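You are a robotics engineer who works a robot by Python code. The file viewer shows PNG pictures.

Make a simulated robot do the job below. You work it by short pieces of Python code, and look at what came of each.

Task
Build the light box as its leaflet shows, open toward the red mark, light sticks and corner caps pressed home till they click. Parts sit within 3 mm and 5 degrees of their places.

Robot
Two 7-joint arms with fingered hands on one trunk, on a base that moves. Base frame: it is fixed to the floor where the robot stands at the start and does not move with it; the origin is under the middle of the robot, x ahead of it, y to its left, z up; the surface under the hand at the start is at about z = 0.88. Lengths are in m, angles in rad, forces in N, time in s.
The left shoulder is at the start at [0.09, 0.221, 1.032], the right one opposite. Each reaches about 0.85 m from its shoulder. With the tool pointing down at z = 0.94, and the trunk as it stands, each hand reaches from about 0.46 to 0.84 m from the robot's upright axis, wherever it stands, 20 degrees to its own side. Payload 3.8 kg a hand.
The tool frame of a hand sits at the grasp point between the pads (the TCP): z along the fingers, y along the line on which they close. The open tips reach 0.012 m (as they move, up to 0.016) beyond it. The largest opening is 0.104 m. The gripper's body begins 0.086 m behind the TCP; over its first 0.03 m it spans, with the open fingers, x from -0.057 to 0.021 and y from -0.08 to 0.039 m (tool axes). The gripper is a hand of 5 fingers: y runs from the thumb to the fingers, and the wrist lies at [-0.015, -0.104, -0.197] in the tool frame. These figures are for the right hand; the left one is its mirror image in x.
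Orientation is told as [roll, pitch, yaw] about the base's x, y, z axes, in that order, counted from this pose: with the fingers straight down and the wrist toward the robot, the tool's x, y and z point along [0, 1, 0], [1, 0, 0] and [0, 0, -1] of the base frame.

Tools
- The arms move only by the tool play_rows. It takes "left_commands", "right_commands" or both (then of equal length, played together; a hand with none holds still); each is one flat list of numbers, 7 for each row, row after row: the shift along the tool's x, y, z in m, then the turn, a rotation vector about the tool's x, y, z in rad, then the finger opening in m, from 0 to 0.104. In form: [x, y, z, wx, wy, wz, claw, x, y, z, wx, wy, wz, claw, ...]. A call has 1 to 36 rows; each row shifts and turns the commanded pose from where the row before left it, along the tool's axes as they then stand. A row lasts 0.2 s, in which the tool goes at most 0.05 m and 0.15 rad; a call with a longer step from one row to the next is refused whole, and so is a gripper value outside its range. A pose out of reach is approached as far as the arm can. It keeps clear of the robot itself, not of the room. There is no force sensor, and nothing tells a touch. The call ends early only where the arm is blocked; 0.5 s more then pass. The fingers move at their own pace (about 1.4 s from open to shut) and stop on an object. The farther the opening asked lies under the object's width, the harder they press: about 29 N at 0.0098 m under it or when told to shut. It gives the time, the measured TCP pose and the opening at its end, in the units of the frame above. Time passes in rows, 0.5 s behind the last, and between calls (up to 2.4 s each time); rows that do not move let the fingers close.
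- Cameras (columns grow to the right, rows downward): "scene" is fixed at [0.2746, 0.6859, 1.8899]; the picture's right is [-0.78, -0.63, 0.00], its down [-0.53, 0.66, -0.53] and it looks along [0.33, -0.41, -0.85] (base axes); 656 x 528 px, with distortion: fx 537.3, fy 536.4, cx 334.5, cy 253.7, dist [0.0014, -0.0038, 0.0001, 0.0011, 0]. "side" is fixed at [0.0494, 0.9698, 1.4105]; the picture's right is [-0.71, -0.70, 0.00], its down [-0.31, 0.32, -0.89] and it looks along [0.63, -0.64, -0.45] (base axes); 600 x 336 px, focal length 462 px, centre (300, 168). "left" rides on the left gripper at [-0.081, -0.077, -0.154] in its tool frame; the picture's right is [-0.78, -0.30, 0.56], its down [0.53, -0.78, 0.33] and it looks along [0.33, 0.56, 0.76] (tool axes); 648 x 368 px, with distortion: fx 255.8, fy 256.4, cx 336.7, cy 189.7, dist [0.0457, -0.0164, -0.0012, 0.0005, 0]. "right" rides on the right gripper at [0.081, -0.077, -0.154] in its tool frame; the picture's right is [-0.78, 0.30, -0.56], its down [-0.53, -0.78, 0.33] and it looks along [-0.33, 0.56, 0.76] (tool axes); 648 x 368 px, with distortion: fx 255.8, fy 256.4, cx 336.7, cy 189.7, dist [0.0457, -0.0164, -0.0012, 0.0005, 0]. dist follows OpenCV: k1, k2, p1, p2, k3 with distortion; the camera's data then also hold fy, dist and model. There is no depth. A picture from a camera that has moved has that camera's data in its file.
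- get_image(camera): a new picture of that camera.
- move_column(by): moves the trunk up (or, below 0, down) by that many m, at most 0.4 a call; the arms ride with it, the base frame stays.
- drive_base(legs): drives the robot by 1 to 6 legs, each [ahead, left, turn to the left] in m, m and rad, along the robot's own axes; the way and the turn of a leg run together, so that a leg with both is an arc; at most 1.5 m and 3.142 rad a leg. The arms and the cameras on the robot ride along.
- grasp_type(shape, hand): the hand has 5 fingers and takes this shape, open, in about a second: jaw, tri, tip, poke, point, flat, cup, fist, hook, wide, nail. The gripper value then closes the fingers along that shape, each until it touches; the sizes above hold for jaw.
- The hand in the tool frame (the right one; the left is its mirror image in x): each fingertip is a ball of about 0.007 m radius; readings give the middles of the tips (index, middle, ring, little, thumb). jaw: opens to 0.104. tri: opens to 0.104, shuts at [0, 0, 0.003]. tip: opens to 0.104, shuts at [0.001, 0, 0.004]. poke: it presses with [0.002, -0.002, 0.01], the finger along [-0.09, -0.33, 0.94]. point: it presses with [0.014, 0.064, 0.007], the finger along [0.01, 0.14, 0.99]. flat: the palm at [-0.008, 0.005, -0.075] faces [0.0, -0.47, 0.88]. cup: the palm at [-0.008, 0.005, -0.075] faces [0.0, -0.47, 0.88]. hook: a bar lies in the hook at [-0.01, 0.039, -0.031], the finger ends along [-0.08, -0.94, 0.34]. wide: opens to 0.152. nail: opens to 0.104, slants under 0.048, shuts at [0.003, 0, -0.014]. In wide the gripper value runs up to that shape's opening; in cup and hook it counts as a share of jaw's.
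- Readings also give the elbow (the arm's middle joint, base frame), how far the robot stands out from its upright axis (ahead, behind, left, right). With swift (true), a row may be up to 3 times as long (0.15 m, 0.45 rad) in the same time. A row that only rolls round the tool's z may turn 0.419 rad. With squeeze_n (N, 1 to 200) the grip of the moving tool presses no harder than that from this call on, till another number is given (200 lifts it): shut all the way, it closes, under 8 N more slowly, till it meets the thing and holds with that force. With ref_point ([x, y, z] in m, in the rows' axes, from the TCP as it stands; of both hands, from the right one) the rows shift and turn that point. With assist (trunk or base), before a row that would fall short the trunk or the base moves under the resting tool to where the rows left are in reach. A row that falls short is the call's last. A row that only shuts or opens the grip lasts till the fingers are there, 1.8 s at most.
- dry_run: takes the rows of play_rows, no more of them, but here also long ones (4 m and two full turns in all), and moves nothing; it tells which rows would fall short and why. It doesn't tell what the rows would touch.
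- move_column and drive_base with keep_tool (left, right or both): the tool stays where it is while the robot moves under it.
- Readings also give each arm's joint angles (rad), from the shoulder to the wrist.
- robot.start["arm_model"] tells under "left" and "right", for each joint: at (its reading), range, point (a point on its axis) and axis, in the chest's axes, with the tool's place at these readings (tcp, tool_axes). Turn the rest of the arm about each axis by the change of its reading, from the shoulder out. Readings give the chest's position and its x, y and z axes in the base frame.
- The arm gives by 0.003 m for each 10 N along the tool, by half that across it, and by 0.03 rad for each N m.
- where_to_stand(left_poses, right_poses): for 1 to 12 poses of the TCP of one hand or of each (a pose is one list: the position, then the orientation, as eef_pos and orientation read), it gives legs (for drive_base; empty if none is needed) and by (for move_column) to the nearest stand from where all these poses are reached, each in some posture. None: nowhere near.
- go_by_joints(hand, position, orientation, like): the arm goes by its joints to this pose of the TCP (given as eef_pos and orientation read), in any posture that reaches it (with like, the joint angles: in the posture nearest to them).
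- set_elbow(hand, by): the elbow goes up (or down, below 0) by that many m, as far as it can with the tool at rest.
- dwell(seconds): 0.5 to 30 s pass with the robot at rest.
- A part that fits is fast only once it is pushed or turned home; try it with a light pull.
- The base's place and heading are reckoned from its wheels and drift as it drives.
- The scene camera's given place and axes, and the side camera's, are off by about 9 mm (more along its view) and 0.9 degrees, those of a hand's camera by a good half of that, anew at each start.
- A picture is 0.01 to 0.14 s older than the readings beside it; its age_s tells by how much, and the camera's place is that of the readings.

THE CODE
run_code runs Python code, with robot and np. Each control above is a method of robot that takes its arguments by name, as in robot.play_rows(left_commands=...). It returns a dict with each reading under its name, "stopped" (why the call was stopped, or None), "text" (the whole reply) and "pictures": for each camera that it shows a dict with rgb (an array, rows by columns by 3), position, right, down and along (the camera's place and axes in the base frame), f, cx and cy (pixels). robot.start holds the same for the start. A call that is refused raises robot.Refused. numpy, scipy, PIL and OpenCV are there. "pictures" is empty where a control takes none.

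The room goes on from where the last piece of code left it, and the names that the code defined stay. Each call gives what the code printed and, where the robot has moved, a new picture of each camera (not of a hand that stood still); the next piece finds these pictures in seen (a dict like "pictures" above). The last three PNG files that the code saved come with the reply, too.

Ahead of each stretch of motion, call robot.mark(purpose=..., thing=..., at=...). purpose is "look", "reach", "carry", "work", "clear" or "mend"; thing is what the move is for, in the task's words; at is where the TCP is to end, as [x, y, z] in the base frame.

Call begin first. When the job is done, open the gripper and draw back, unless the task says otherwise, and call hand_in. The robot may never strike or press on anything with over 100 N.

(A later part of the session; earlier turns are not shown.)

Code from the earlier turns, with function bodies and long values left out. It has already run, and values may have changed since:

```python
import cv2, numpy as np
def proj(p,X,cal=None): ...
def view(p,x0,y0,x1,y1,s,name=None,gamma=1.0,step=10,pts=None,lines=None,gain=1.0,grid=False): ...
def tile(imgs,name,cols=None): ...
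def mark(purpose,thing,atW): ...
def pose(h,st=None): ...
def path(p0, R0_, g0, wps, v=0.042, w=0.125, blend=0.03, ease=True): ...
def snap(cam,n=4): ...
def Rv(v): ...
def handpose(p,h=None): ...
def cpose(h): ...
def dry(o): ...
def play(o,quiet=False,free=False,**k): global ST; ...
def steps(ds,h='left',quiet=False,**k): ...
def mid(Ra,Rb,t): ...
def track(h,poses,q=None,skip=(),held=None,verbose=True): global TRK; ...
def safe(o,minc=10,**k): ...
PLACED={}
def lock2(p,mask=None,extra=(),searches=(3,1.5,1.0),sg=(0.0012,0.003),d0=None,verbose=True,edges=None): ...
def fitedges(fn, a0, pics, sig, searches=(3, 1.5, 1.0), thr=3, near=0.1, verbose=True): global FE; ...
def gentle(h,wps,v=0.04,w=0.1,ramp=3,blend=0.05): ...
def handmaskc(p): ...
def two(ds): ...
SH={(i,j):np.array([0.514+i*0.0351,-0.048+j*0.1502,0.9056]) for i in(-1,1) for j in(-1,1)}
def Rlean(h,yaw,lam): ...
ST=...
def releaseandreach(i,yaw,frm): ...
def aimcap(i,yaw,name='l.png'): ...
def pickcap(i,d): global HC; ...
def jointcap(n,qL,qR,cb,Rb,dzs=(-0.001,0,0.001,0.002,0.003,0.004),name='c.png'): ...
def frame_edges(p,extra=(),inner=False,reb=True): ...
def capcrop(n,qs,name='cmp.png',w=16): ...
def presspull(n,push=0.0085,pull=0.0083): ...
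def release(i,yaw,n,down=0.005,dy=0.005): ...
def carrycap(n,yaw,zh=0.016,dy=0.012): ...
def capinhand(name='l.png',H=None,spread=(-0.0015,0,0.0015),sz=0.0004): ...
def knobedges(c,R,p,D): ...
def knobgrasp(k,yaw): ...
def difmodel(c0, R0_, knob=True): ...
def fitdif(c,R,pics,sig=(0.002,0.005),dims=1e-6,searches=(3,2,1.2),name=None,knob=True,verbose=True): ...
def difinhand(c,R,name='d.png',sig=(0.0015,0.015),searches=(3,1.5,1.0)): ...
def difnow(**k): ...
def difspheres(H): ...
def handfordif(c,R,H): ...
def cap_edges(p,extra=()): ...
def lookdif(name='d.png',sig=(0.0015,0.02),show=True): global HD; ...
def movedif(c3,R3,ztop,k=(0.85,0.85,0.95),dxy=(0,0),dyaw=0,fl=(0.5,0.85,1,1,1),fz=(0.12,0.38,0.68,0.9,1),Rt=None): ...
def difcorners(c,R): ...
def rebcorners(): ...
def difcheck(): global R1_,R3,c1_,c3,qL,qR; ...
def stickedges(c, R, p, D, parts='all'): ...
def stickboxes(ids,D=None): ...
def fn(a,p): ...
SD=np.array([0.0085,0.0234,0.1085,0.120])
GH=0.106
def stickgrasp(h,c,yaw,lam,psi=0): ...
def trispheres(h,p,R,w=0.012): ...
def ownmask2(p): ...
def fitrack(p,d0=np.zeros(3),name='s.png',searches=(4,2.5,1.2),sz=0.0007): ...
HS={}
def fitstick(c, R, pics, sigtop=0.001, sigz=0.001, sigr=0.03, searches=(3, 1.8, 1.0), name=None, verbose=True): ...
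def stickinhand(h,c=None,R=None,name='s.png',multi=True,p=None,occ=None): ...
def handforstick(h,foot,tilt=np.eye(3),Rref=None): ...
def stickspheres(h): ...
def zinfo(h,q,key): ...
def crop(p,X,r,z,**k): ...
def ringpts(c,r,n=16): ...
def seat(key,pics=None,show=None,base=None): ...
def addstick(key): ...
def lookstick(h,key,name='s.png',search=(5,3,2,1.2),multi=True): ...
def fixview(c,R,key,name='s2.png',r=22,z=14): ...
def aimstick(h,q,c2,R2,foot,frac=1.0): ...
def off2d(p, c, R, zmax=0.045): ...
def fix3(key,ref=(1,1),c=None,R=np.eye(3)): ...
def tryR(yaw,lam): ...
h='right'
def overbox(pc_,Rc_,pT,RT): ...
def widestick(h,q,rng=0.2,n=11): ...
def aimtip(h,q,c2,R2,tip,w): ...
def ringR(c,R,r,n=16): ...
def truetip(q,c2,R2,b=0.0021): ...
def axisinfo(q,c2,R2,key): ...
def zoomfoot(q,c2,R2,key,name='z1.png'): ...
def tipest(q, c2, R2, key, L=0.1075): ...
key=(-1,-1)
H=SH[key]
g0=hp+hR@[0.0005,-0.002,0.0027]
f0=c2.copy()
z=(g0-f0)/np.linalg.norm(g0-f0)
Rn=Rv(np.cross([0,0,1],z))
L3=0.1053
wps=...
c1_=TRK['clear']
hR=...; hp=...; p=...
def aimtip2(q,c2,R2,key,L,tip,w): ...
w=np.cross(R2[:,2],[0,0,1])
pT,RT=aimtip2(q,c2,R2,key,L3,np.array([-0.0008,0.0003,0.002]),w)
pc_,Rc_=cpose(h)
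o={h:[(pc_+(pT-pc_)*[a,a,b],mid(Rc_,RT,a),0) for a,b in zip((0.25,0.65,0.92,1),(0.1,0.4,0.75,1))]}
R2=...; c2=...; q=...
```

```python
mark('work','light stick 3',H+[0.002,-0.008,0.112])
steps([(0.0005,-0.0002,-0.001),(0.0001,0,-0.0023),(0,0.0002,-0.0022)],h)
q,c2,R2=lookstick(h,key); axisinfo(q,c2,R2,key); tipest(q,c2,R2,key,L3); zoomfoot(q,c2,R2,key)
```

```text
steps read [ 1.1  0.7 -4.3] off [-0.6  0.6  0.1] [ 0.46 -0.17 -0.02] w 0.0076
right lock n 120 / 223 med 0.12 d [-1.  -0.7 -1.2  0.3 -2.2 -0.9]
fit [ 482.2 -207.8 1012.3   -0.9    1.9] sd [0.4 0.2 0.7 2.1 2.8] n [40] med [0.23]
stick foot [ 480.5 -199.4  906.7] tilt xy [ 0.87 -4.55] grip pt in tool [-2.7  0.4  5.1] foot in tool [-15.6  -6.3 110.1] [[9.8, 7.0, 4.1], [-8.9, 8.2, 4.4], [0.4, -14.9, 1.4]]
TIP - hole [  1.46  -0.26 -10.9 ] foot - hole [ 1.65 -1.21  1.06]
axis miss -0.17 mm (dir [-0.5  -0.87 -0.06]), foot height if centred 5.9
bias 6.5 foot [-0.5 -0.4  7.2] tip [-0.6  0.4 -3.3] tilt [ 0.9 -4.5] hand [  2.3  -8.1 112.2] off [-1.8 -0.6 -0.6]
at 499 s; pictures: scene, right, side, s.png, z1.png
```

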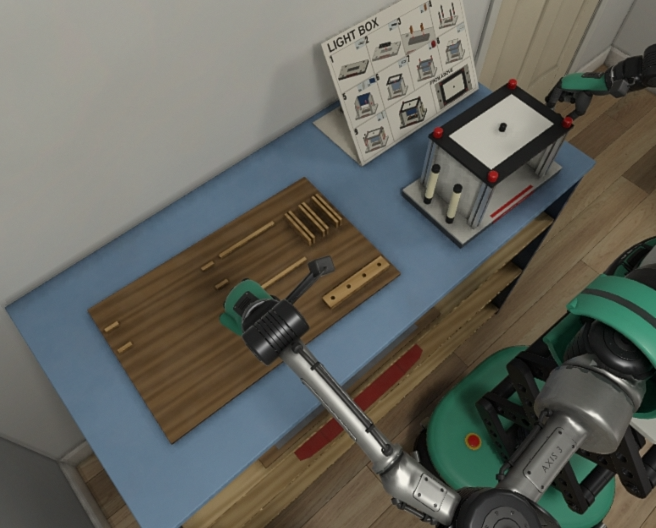

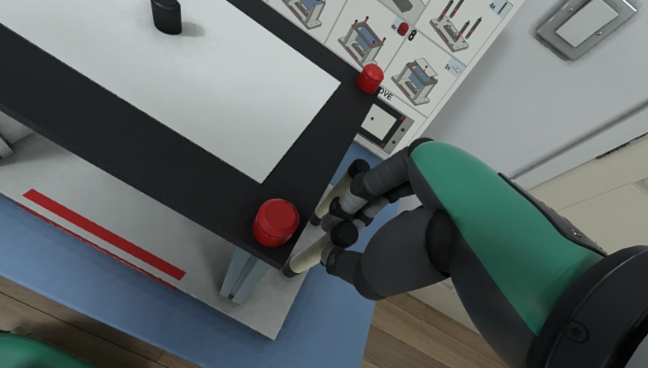

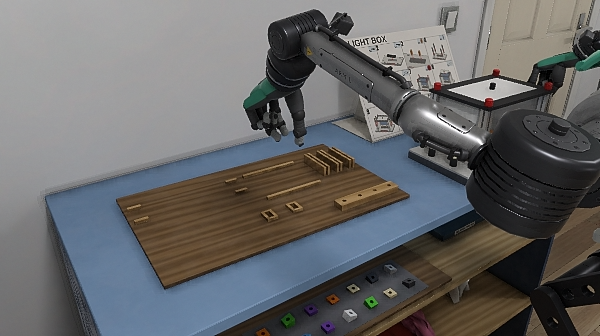

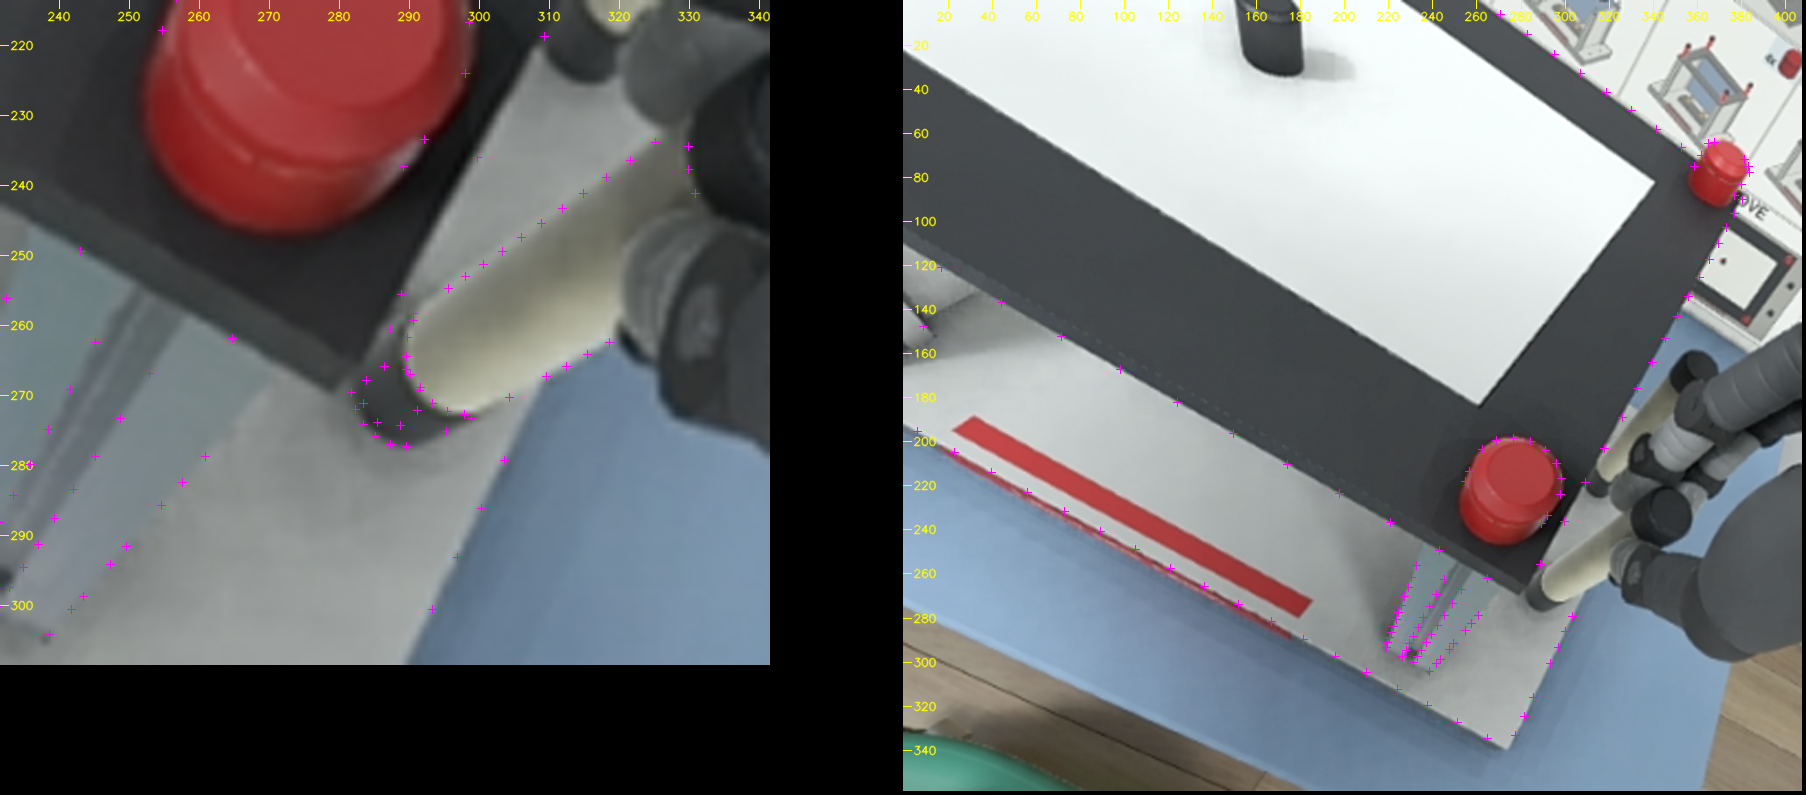

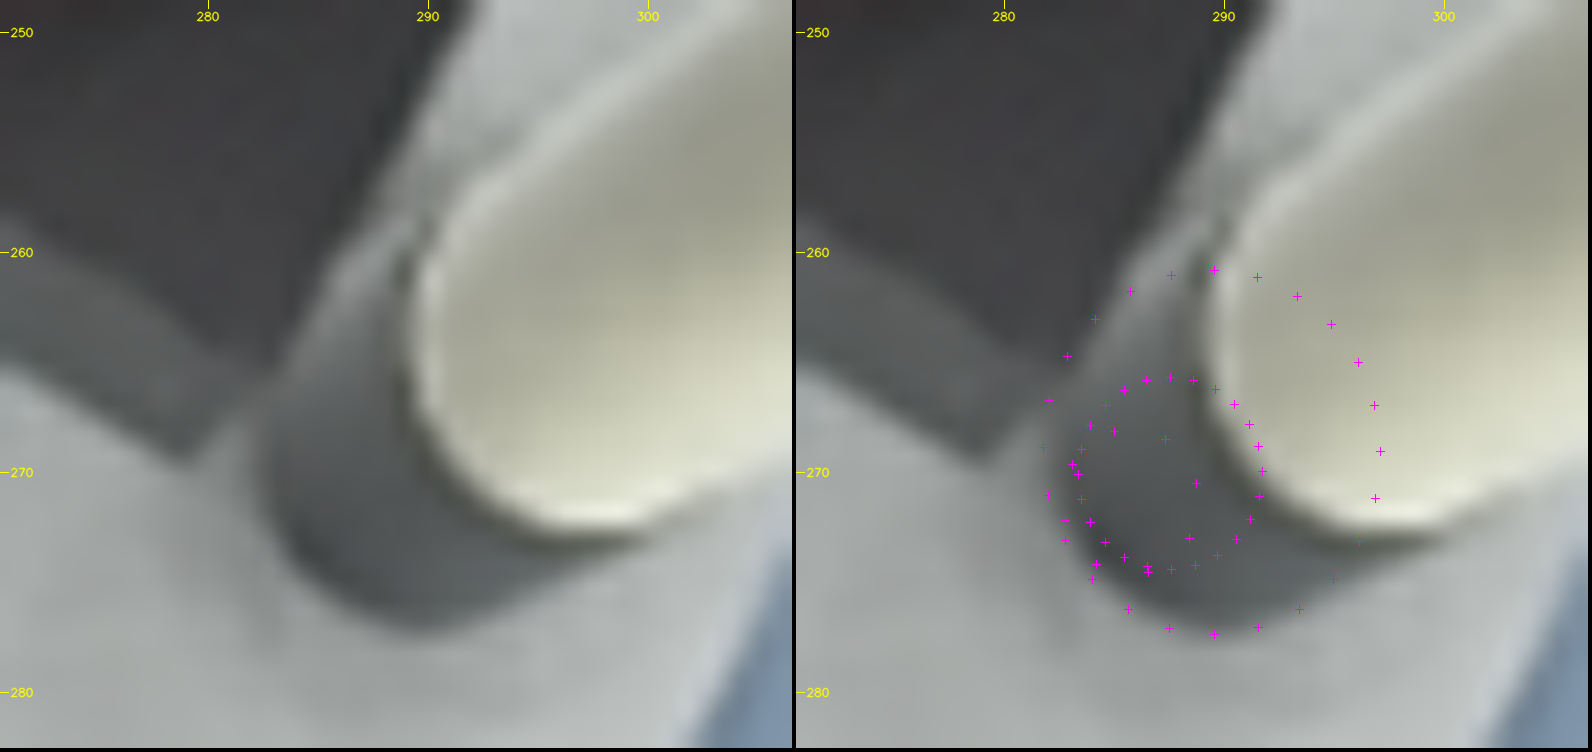

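```python
mark('work','light stick 3',H+[0.001,0,0.104])
steps([(-0.0003,0.003,-0.0005),(-0.0004,0.003,-0.001),(-0.0003,0.0022,-0.001)],h)
steps([(0,0,0),(0,0,0),(0,0,-0.0024),(0,0,-0.003),(0,0,-0.0028),(0,0,-0.0023),(0,0,0)],h,squeeze_n=24)
hp,hR=pose(h); cg=hp+hR@[-0.002,0.0,0.003]; HS[h]=((cg-[0,0,GH]-hp)@hR,hR.T)
q,c2,R2=lookstick(h,key); axisinfo(q,c2,R2,key); tipest(q,c2,R2,key,L3); zoomfoot(q,c2,R2,key)
```

```text
steps read [-1.1  6.8 -1.9] off [-0.7 -0.8  0.7] [ 0.41 -0.24  0.15] w 0.0076
steps read [ 1.4 -1.3 -8.6] off [ 0.7 -2.1  2.6] [-0.25 -0.54  0.06] w 0.0038
right lock n 106 / 222 med 0.14 d [-0.8 -0.4 -0.9 -0.4 -1.9  0.4]
fit [ 480.  -200.8 1004.3    1.6   -3.8] sd [0.8 0.5 1.  6.4 8.5] n [13] med [0.27]
stick foot [ 477.3 -202.8  898.3] tilt xy [1.47 1.09] grip pt in tool [-2.2 -0.9  3.3] foot in tool [-23.8 -10.2 106.7] [[12.0, 8.2, 5.3], [-11.0, 3.4, 0.6], [8.0, -8.8, 0.3]]
TIP - hole [ -1.87  -4.84 -19.27] foot - hole [-1.57 -4.61 -7.28]
axis miss -4.66 mm (dir [-0.39 -0.92  0.03]), foot height if centred -6.2
bias 4.8 foot [-3.1 -3.8 -2.8] tip [ -3.4  -4.  -13.3] tilt [1.5 1.1] hand [  1.6  -1.  102.4] off [-1.5 -1.8  2.6]
at 502 s; pictures: scene, right, side, s.png, z1.png
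```

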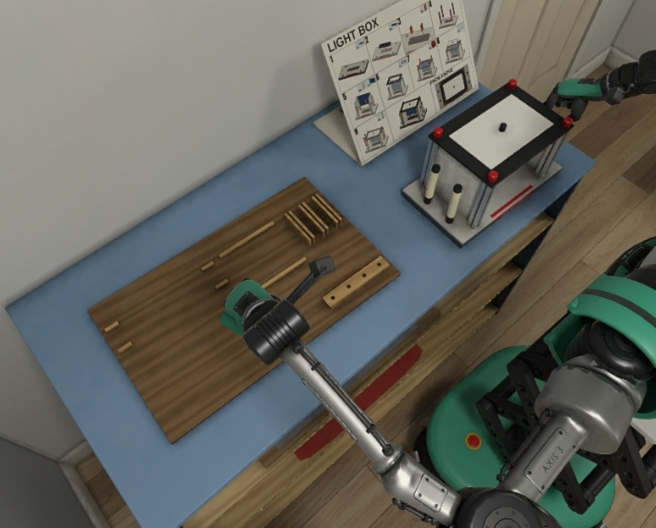

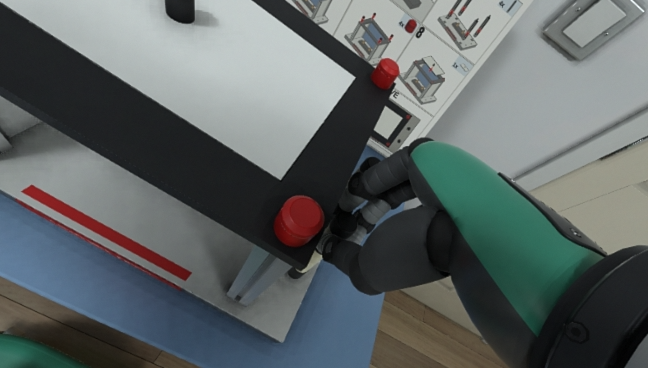

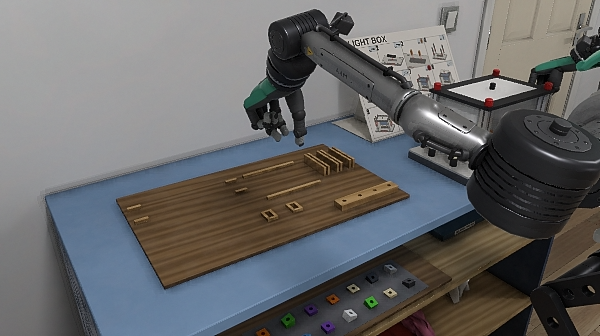

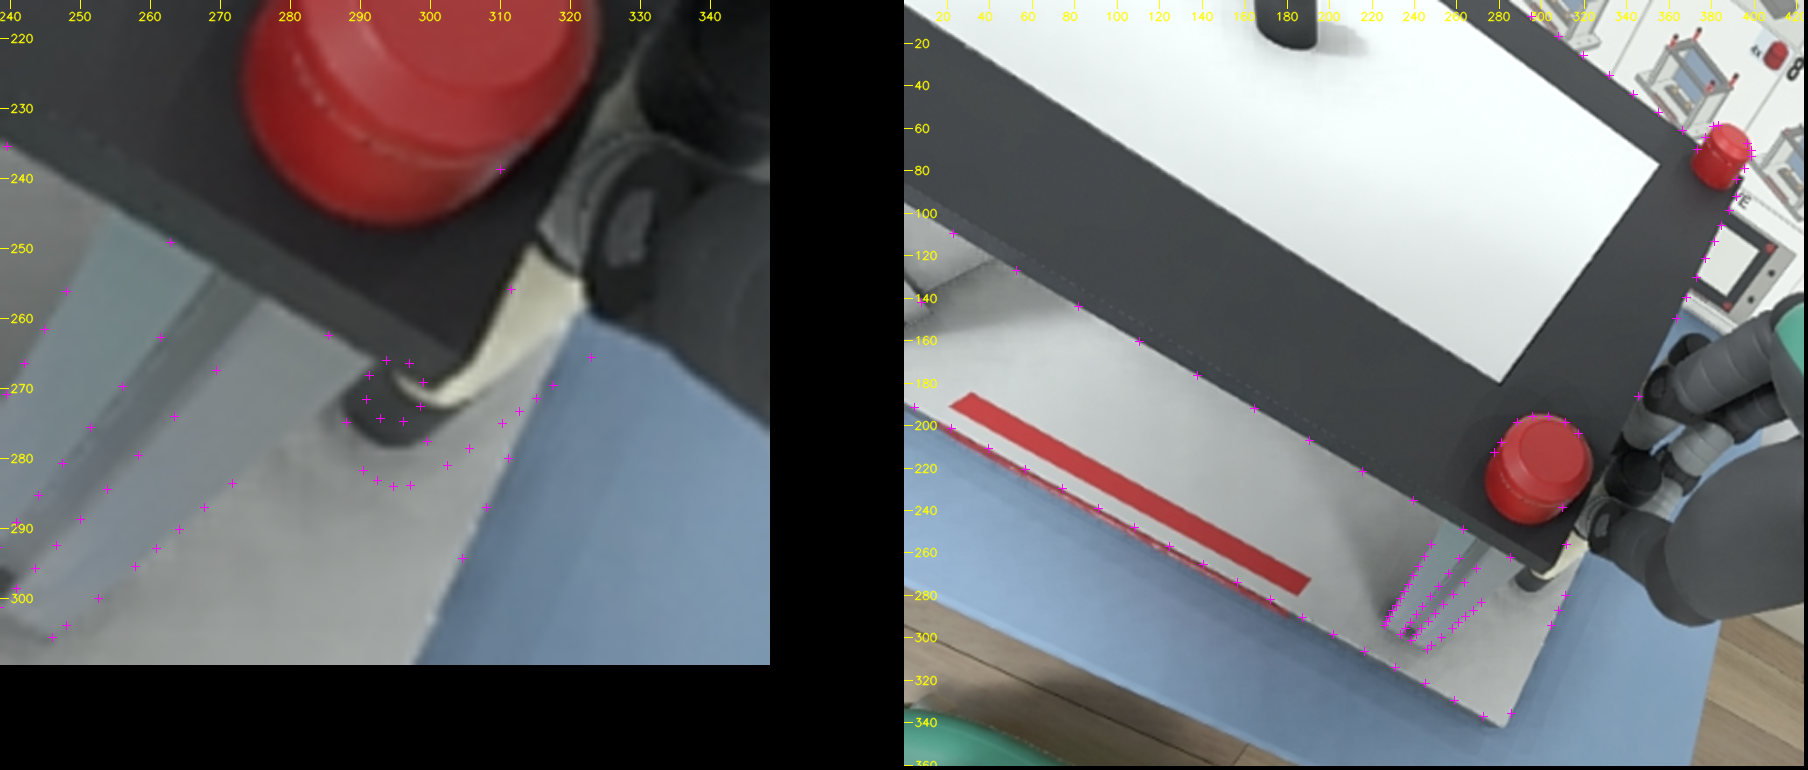

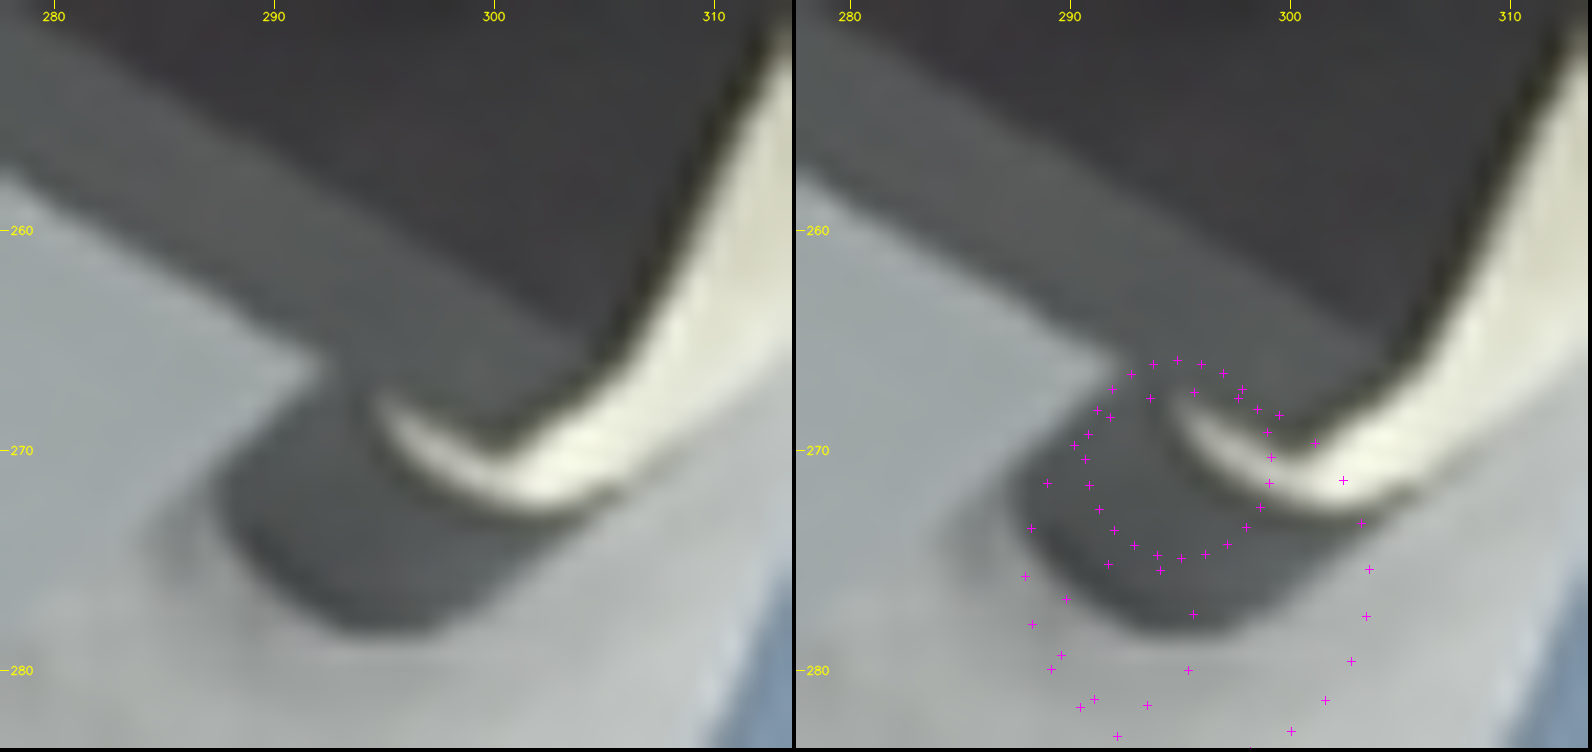

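```python
def fitseated(q,key,name='z1.png',z0=0.0):
    H=SH[key]; best=None
    def fn(a,p):
        R=Rv([a[1],a[2],0]); return stickedges(H+[0,0,a[0]],R,p,SD)
    for z_ in(0,0.003):
        for rx in(-0.04,0,0.04):
            for ry in(-0.04,0,0.04):
                try: a=fitedges(fn,[z_,rx,ry],[q],[0.003,0.04,0.04],searches=(2,1.2,1.0),verbose=False)
                except Exception: continue
                if best is None or FE['score']>best[0]: best=(FE['score'],a)
    a=fitedges(fn,best[1],[q],[0.003,0.04,0.04],searches=(1.0,)); R=Rv([a[1],a[2],0]); c=H+[0,0,a[0]]
    print('foot height %.1f tilt'%(a[0]*1000),np.round(np.degrees(R[:2,2]),1))
    X=fn(a,q)[0]; uv=proj(q,np.array([H+[0,0,0.06]]))[0]
    tile([view(q,uv[0]-45,uv[1]-50,uv[0]+55,uv[1]+35,9,gamma=0.6,gain=1.5,pts=pp) for pp in (None,list(X[FE['ob'][0][1]])+ringR(c+R[:,2]*0.12,R,0.0085,12))],name)
    return c,R
c2,R2=fitseated(q,key)
hp,hR=handpose(q); print('axis at grip height in tool',np.round((c2+R2[:,2]*0.1-hp)@hR*1000,1), ST['right_fingertips'])
```

```text
fit [  0.7 -32.3  31.3] sd [0.4 3.8 3.6] n [17] med [0.12]
foot height 0.7 tilt [1.8 1.9]
axis at grip height in tool [3.7 1.8 2.6] [[0.012, 0.0082, 0.0053], [-0.011, 0.0034, 0.0006], [-0.0266, -0.0041, -0.0652], [-0.0378, -0.0051, -0.0703], [0.008, -0.0088, 0.0003]]
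at 502 s; pictures: z1.png
```

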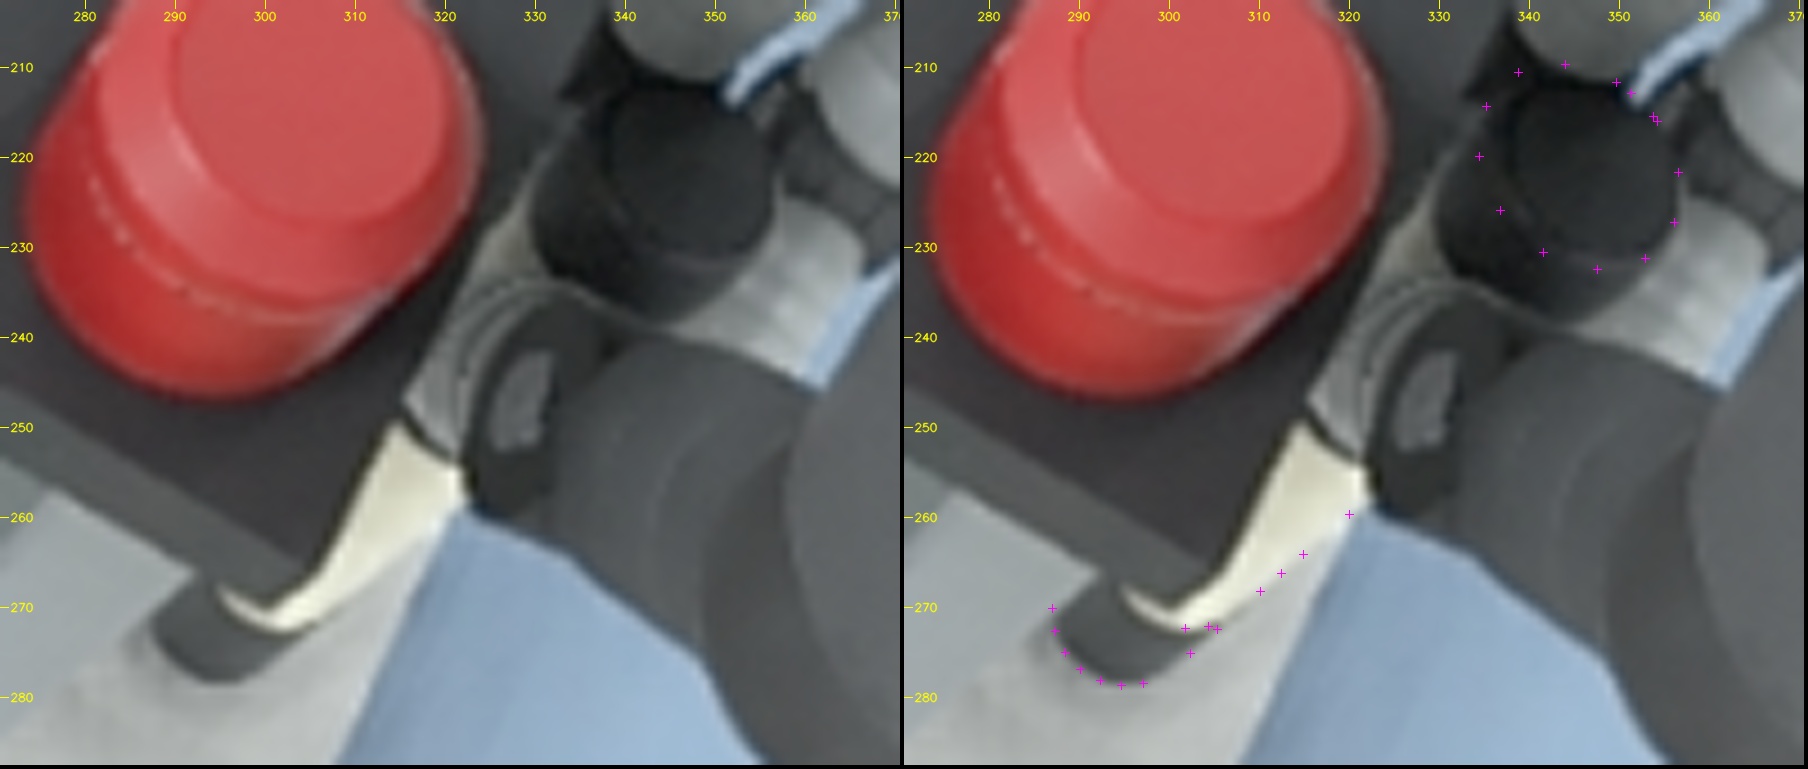

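```python
mark('work','light stick 3',H+[-0.001,-0.003,0.106])
steps([(-0.001,-0.001,0.003),(-0.001,-0.0008,0.003),(0,0,0.001),(0,0,0)],h,squeeze_n=15)
p=snap(h,8); q=lock2(p,handmaskc(p),[(H+[0,0,0.06],np.eye(3),np.array([0.026,0.026,0.124]))],searches=(5,3,2,1.2),sg=(0.0012,0.0025)); q['mask']=ownmask2(q); q['occ']=[b for k,b in PLACED.items() if isinstance(k,str) and (k.startswith('fr') or k.startswith('cap'))]
c2,R2=fitseated(q,key); zinfo(h,q,key); print(ST['right_fingertips'])
```

```text
steps read [-3.8  0.1  2.1] off [-1.1 -0.2 -2.3] [-0.07  0.    0.07] w 0.0002
right lock n 105 / 222 med 0.13 d [-0.9 -0.5 -0.1 -0.4 -1.5 -1.4]
fit [  0.7 -22.6   9.4] sd [0.4 1.8 2.3] n [26] med [0.12]
foot height 0.7 tilt [0.5 1.3]
hand z over hole 103.9 cmd 106.8 reading 104.5
[[0.011, 0.01, 0.0063], [-0.0107, 0.0018, 0.0025], [-0.0266, -0.0041, -0.0652], [-0.0378, -0.0051, -0.0703], [-0.0052, -0.0092, 0.0017]]
at 503 s; pictures: scene, right, side, z1.png
```

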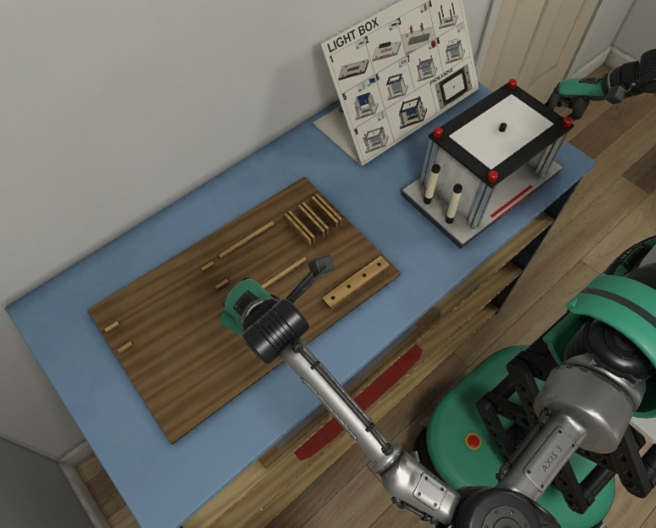

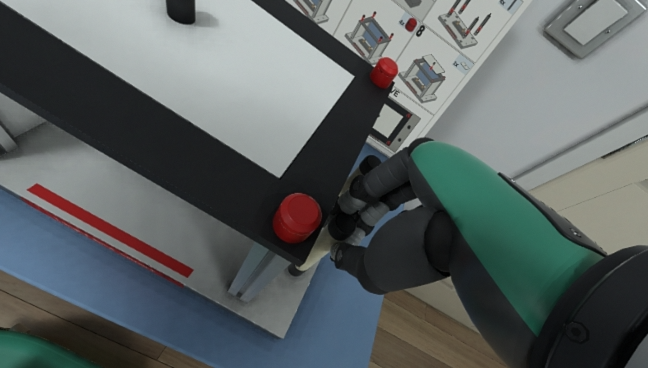

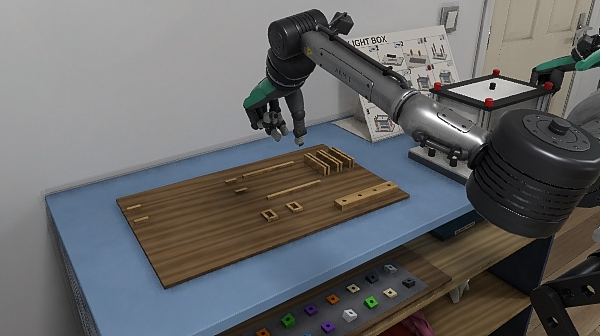

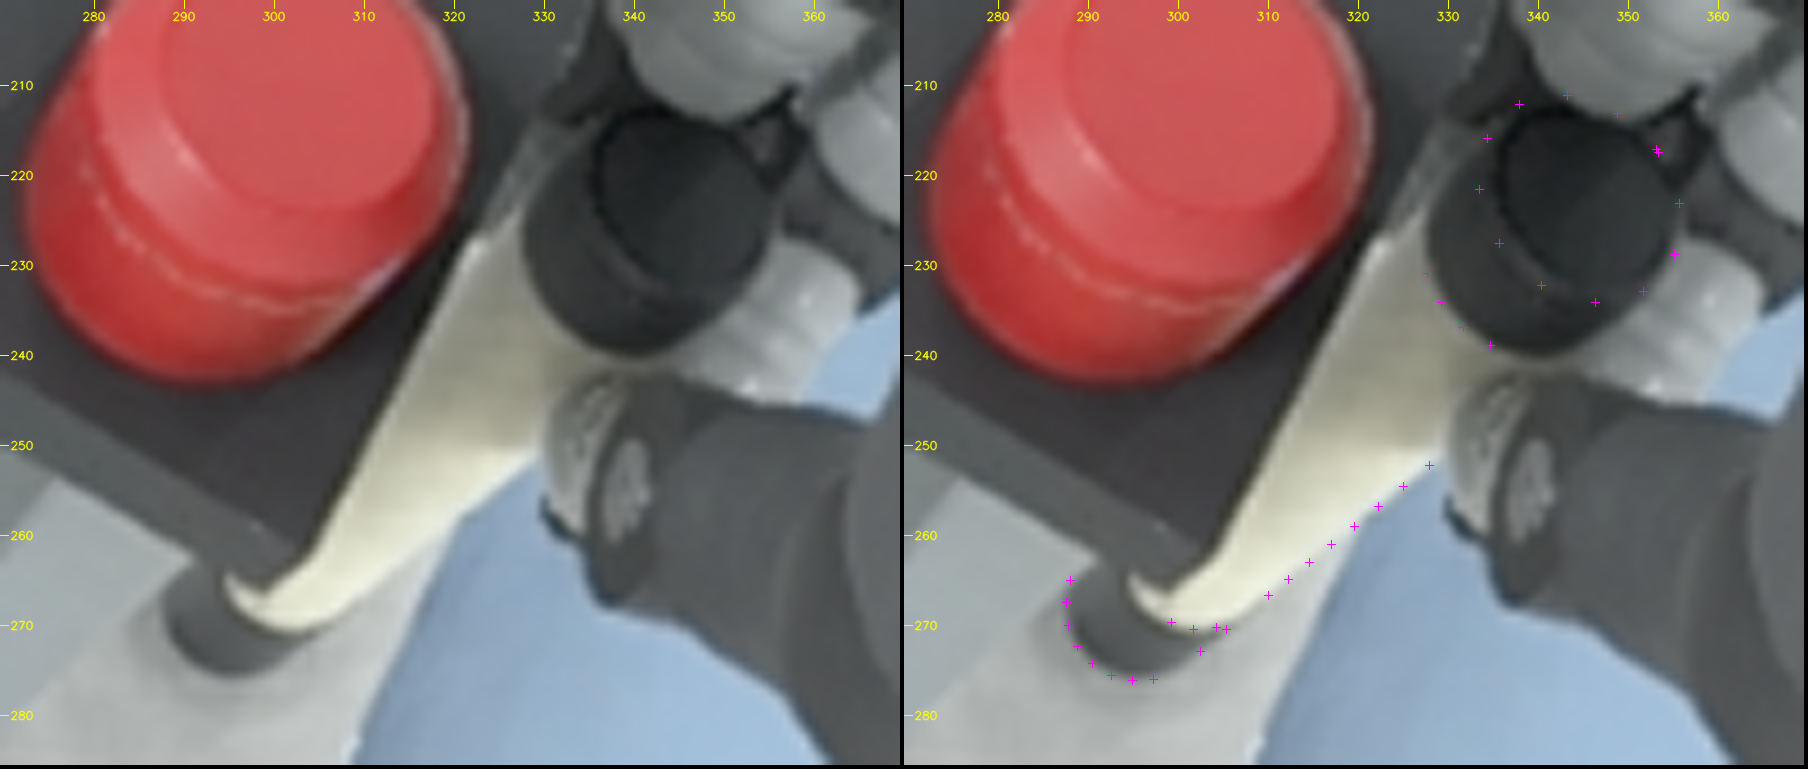

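```python
steps([(0,0,0.0018),(0,0,0)],h)
def seatlook(key,name='z1.png'):
    H=SH[key]; p=snap(h,8); q=lock2(p,handmaskc(p),[(H+[0,0,0.06],np.eye(3),np.array([0.026,0.026,0.124]))],searches=(5,3,2,1.2),sg=(0.0012,0.0025)); q['mask']=ownmask2(q); q['occ']=[b for k,b in PLACED.items() if isinstance(k,str) and (k.startswith('fr') or k.startswith('cap'))]
    c2,R2=fitseated(q,key,name); return q
q=seatlook(key); zinfo(h,q,key); print(ST['right_fingertips'])
```

```text
steps read [ 1.2 -1.4  1.1] off [ 0.2 -1.6 -3. ] [ 0.2   0.09 -0.14] w 0.0002
right lock n 103 / 219 med 0.12 d [-1.5 -0.5 -1.4  1.6 -2.9 -0.7]
fit [  0.9 -24.7   4.3] sd [0.4 1.7 2.5] n [27] med [0.13]
foot height 0.9 tilt [0.2 1.4]
hand z over hole 105.0 cmd 108.6 reading 105.6
[[0.011, 0.01, 0.0063], [-0.0094, 0.0001, 0.0021], [-0.0266, -0.0041, -0.0652], [-0.0378, -0.0051, -0.0703], [-0.0028, -0.0101, 0.0026]]
at 504 s; pictures: scene, side, z1.png
```

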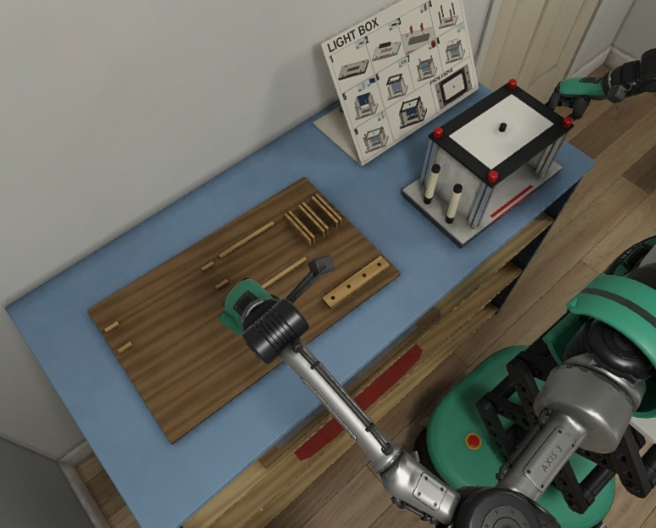

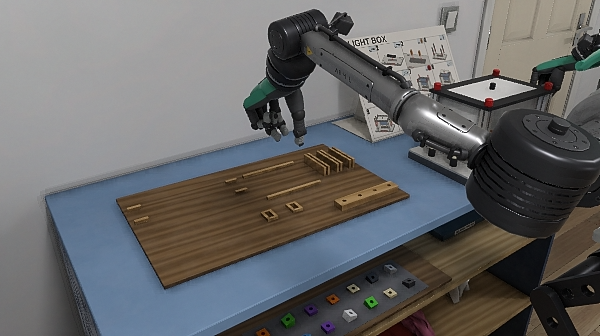

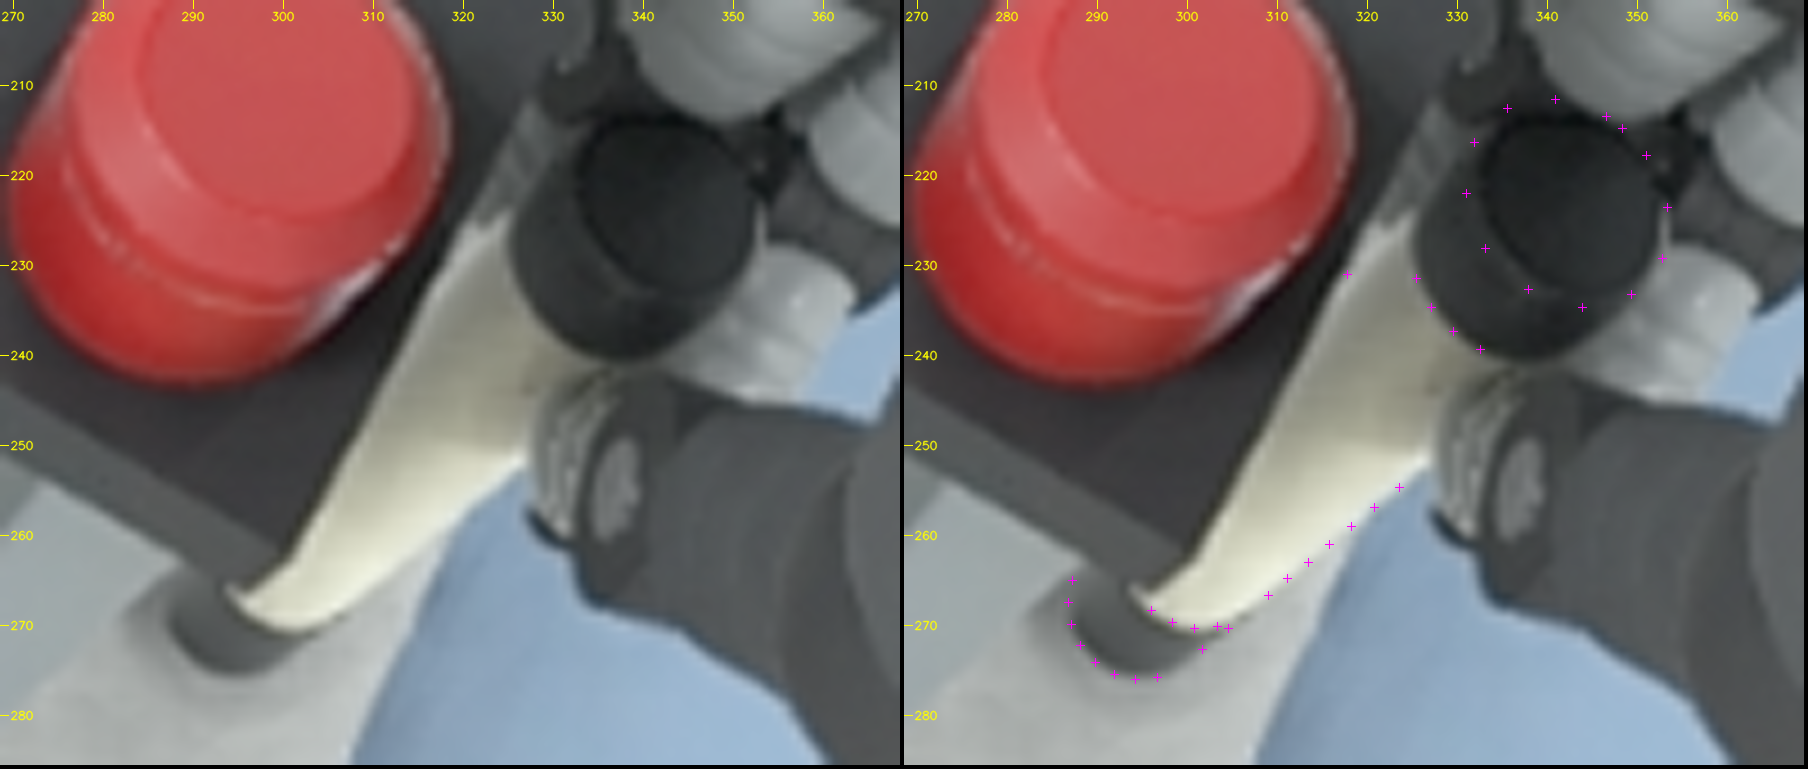

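```python
addstick((-1,-1))
pc_,Rc_=cpose(h); p0_=pc_+[0,0.0005,-0.0028]
ppR=np.array([0.46,-0.35,1.10]); RpR=Rlean(h,6,20)
WR=[(p0_+[0,-0.008,0.038],Rc_,0.034),(p0_+[0,-0.05,0.065],mid(Rc_,RpR,0.4),0.04),(ppR,RpR,0.05)]
dr=path(p0_+[0,-0.001,0.004],Rc_,0.034,WR,blend=0.03)
track(h,[(p0_,Rc_,0.034)],skip=('S-1-1',)); c0_=TRK['clear']; track(h,dr[:2],skip=('S-1-1',)); c1_=TRK['clear']; track(h,dr[2:]); print(np.round([a[0] for a in dr],3).tolist())
if min(c1_,TRK['clear'])>=7 and c0_>=4:
    mark('clear','light stick 3',ppR)
    play({h:[(p0_,Rc_,0.02),(p0_,Rc_,0.034),(p0_,Rc_,0.034),(p0_+[0,-0.001,0.004],Rc_,0.034)]},quiet=True); print(ST['right_grip_width'],ST['right_fingertips'])
    if ST['right_grip_width']>0.028 and dry({h:dr}): play({h:dr},free=True)
```

```text
right n 1 bad [] margin 0.22 end q [ 1.3   1.59 -1.22  2.3   1.26 -0.9   0.78] elbow [ 0.1  -0.45  1.2 ] zmin 1.20 clear [(6, 'fr1', 8, 0)]
right n 2 bad [] margin 0.22 end q [ 1.38  1.65 -1.14  2.24  1.5  -0.97  0.62] elbow [ 0.09 -0.46  1.21] zmin 1.20 clear [(10, 'fr1', 9, 0), (31, 'fr1', 10, 1)]
right n 4 bad [] margin 0.35 end q [ 1.42  1.84 -1.15  1.93  2.   -1.03  0.07] elbow [ 0.03 -0.45  1.22] zmin 1.21 clear [(61, 'S-1-1', 10, 0), (92, 'S-1-1', 10, 1), (126, 'S-1-1', 10, 2)]
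[[0.48, -0.204, 1.034], [0.48, -0.226, 1.061], [0.477, -0.259, 1.077], [0.471, -0.295, 1.087], [0.464, -0.332, 1.096], [0.46, -0.35, 1.1]]
0.033 [[0.0096, 0.0238, 0.0037], [-0.0089, 0.024, 0.0045], [-0.0254, -0.0081, -0.0561], [-0.0365, -0.0071, -0.0621], [0.0002, -0.025, 0.0031]]
dry 6 rows: every row is in reach
right miss mm [ 0.8 -2.4 -1.9] deg [ 0.3  -0.27 -0.14] w 47.4 q [ 1.47  1.84 -1.19  1.93  2.   -1.04  0.07] t 508.1
at 508 s; pictures: scene, right, side
```

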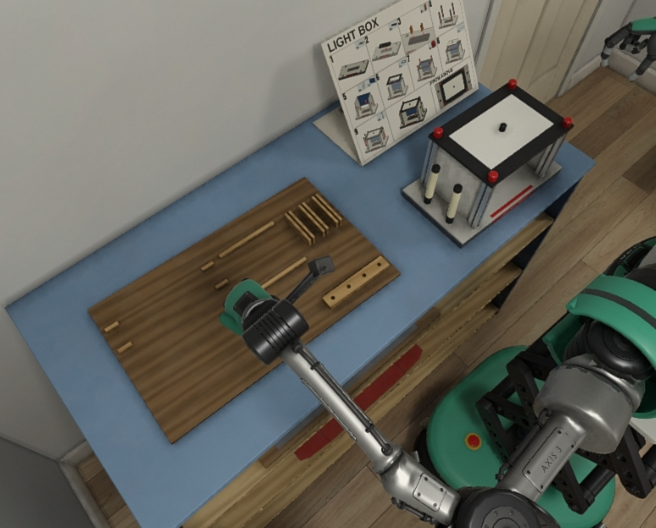

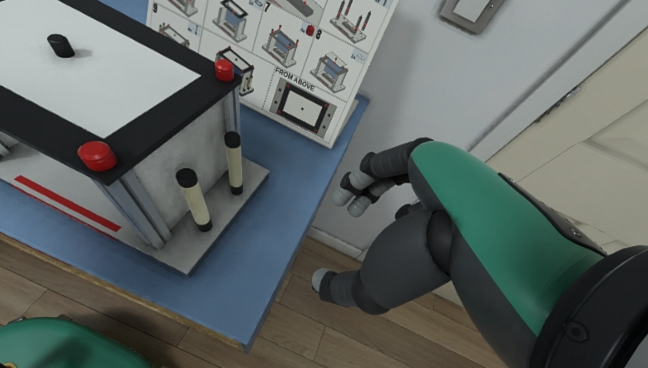

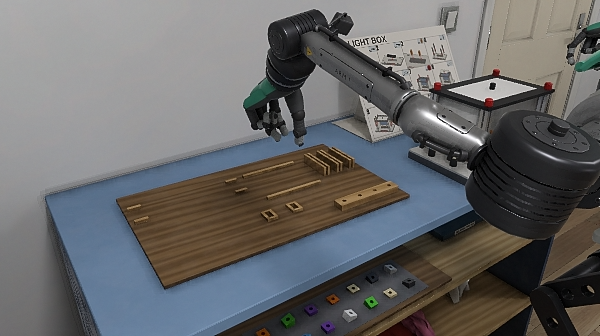

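```python
p=snap(h,12); q=lock2(p,handmaskc(p),[],searches=(5,3,2,1.2),sg=(0.002,0.004)); q['mask']=ownmask2(q); q['occ']=[b for k,b in PLACED.items() if isinstance(k,str) and (k.startswith('fr') or k.startswith('cap'))]
for k_,n_ in(((-1,-1),'z1.png'),((1,-1),'z2.png')): print(k_); fitseated(q,k_,n_)
sc=snap('scene',12)
for k_ in((-1,1),(1,1)):
    print(k_); fitseated(sc,k_,'z3.png')
tile([view(q,0,0,330,280,3,gamma=0.75,gain=1.15),view(sc,390,60,600,260,4,gamma=0.8)],'z3.png')
```

```text
right lock n 161 / 257 med 0.15 d [-1.3 -1.3 -1.1  4.2 -2.8  0.3]
(-1, -1)
fit [  3.1 -22.4 -14.9] sd [0.4 2.7 2.1] n [66] med [0.18]
foot height 3.1 tilt [-0.9  1.3]
(1, -1)
fit [  0.6  -1.8 -20.1] sd [0.5 2.7 3.4] n [66] med [0.21]
foot height 0.6 tilt [-1.2  0.1]
(-1, 1)
fit [  1.1 -20.2  30. ] sd [0.5 4.2 2.9] n [62] med [0.11]
foot height 1.1 tilt [1.7 1.2]
(1, 1)
fit [ 0.1  6.8 -5.8] sd [0.5 4.3 3.2] n [64] med [0.12]
foot height 0.1 tilt [-0.3 -0.4]
at 508 s; pictures: z1.png, z2.png, z3.png
```

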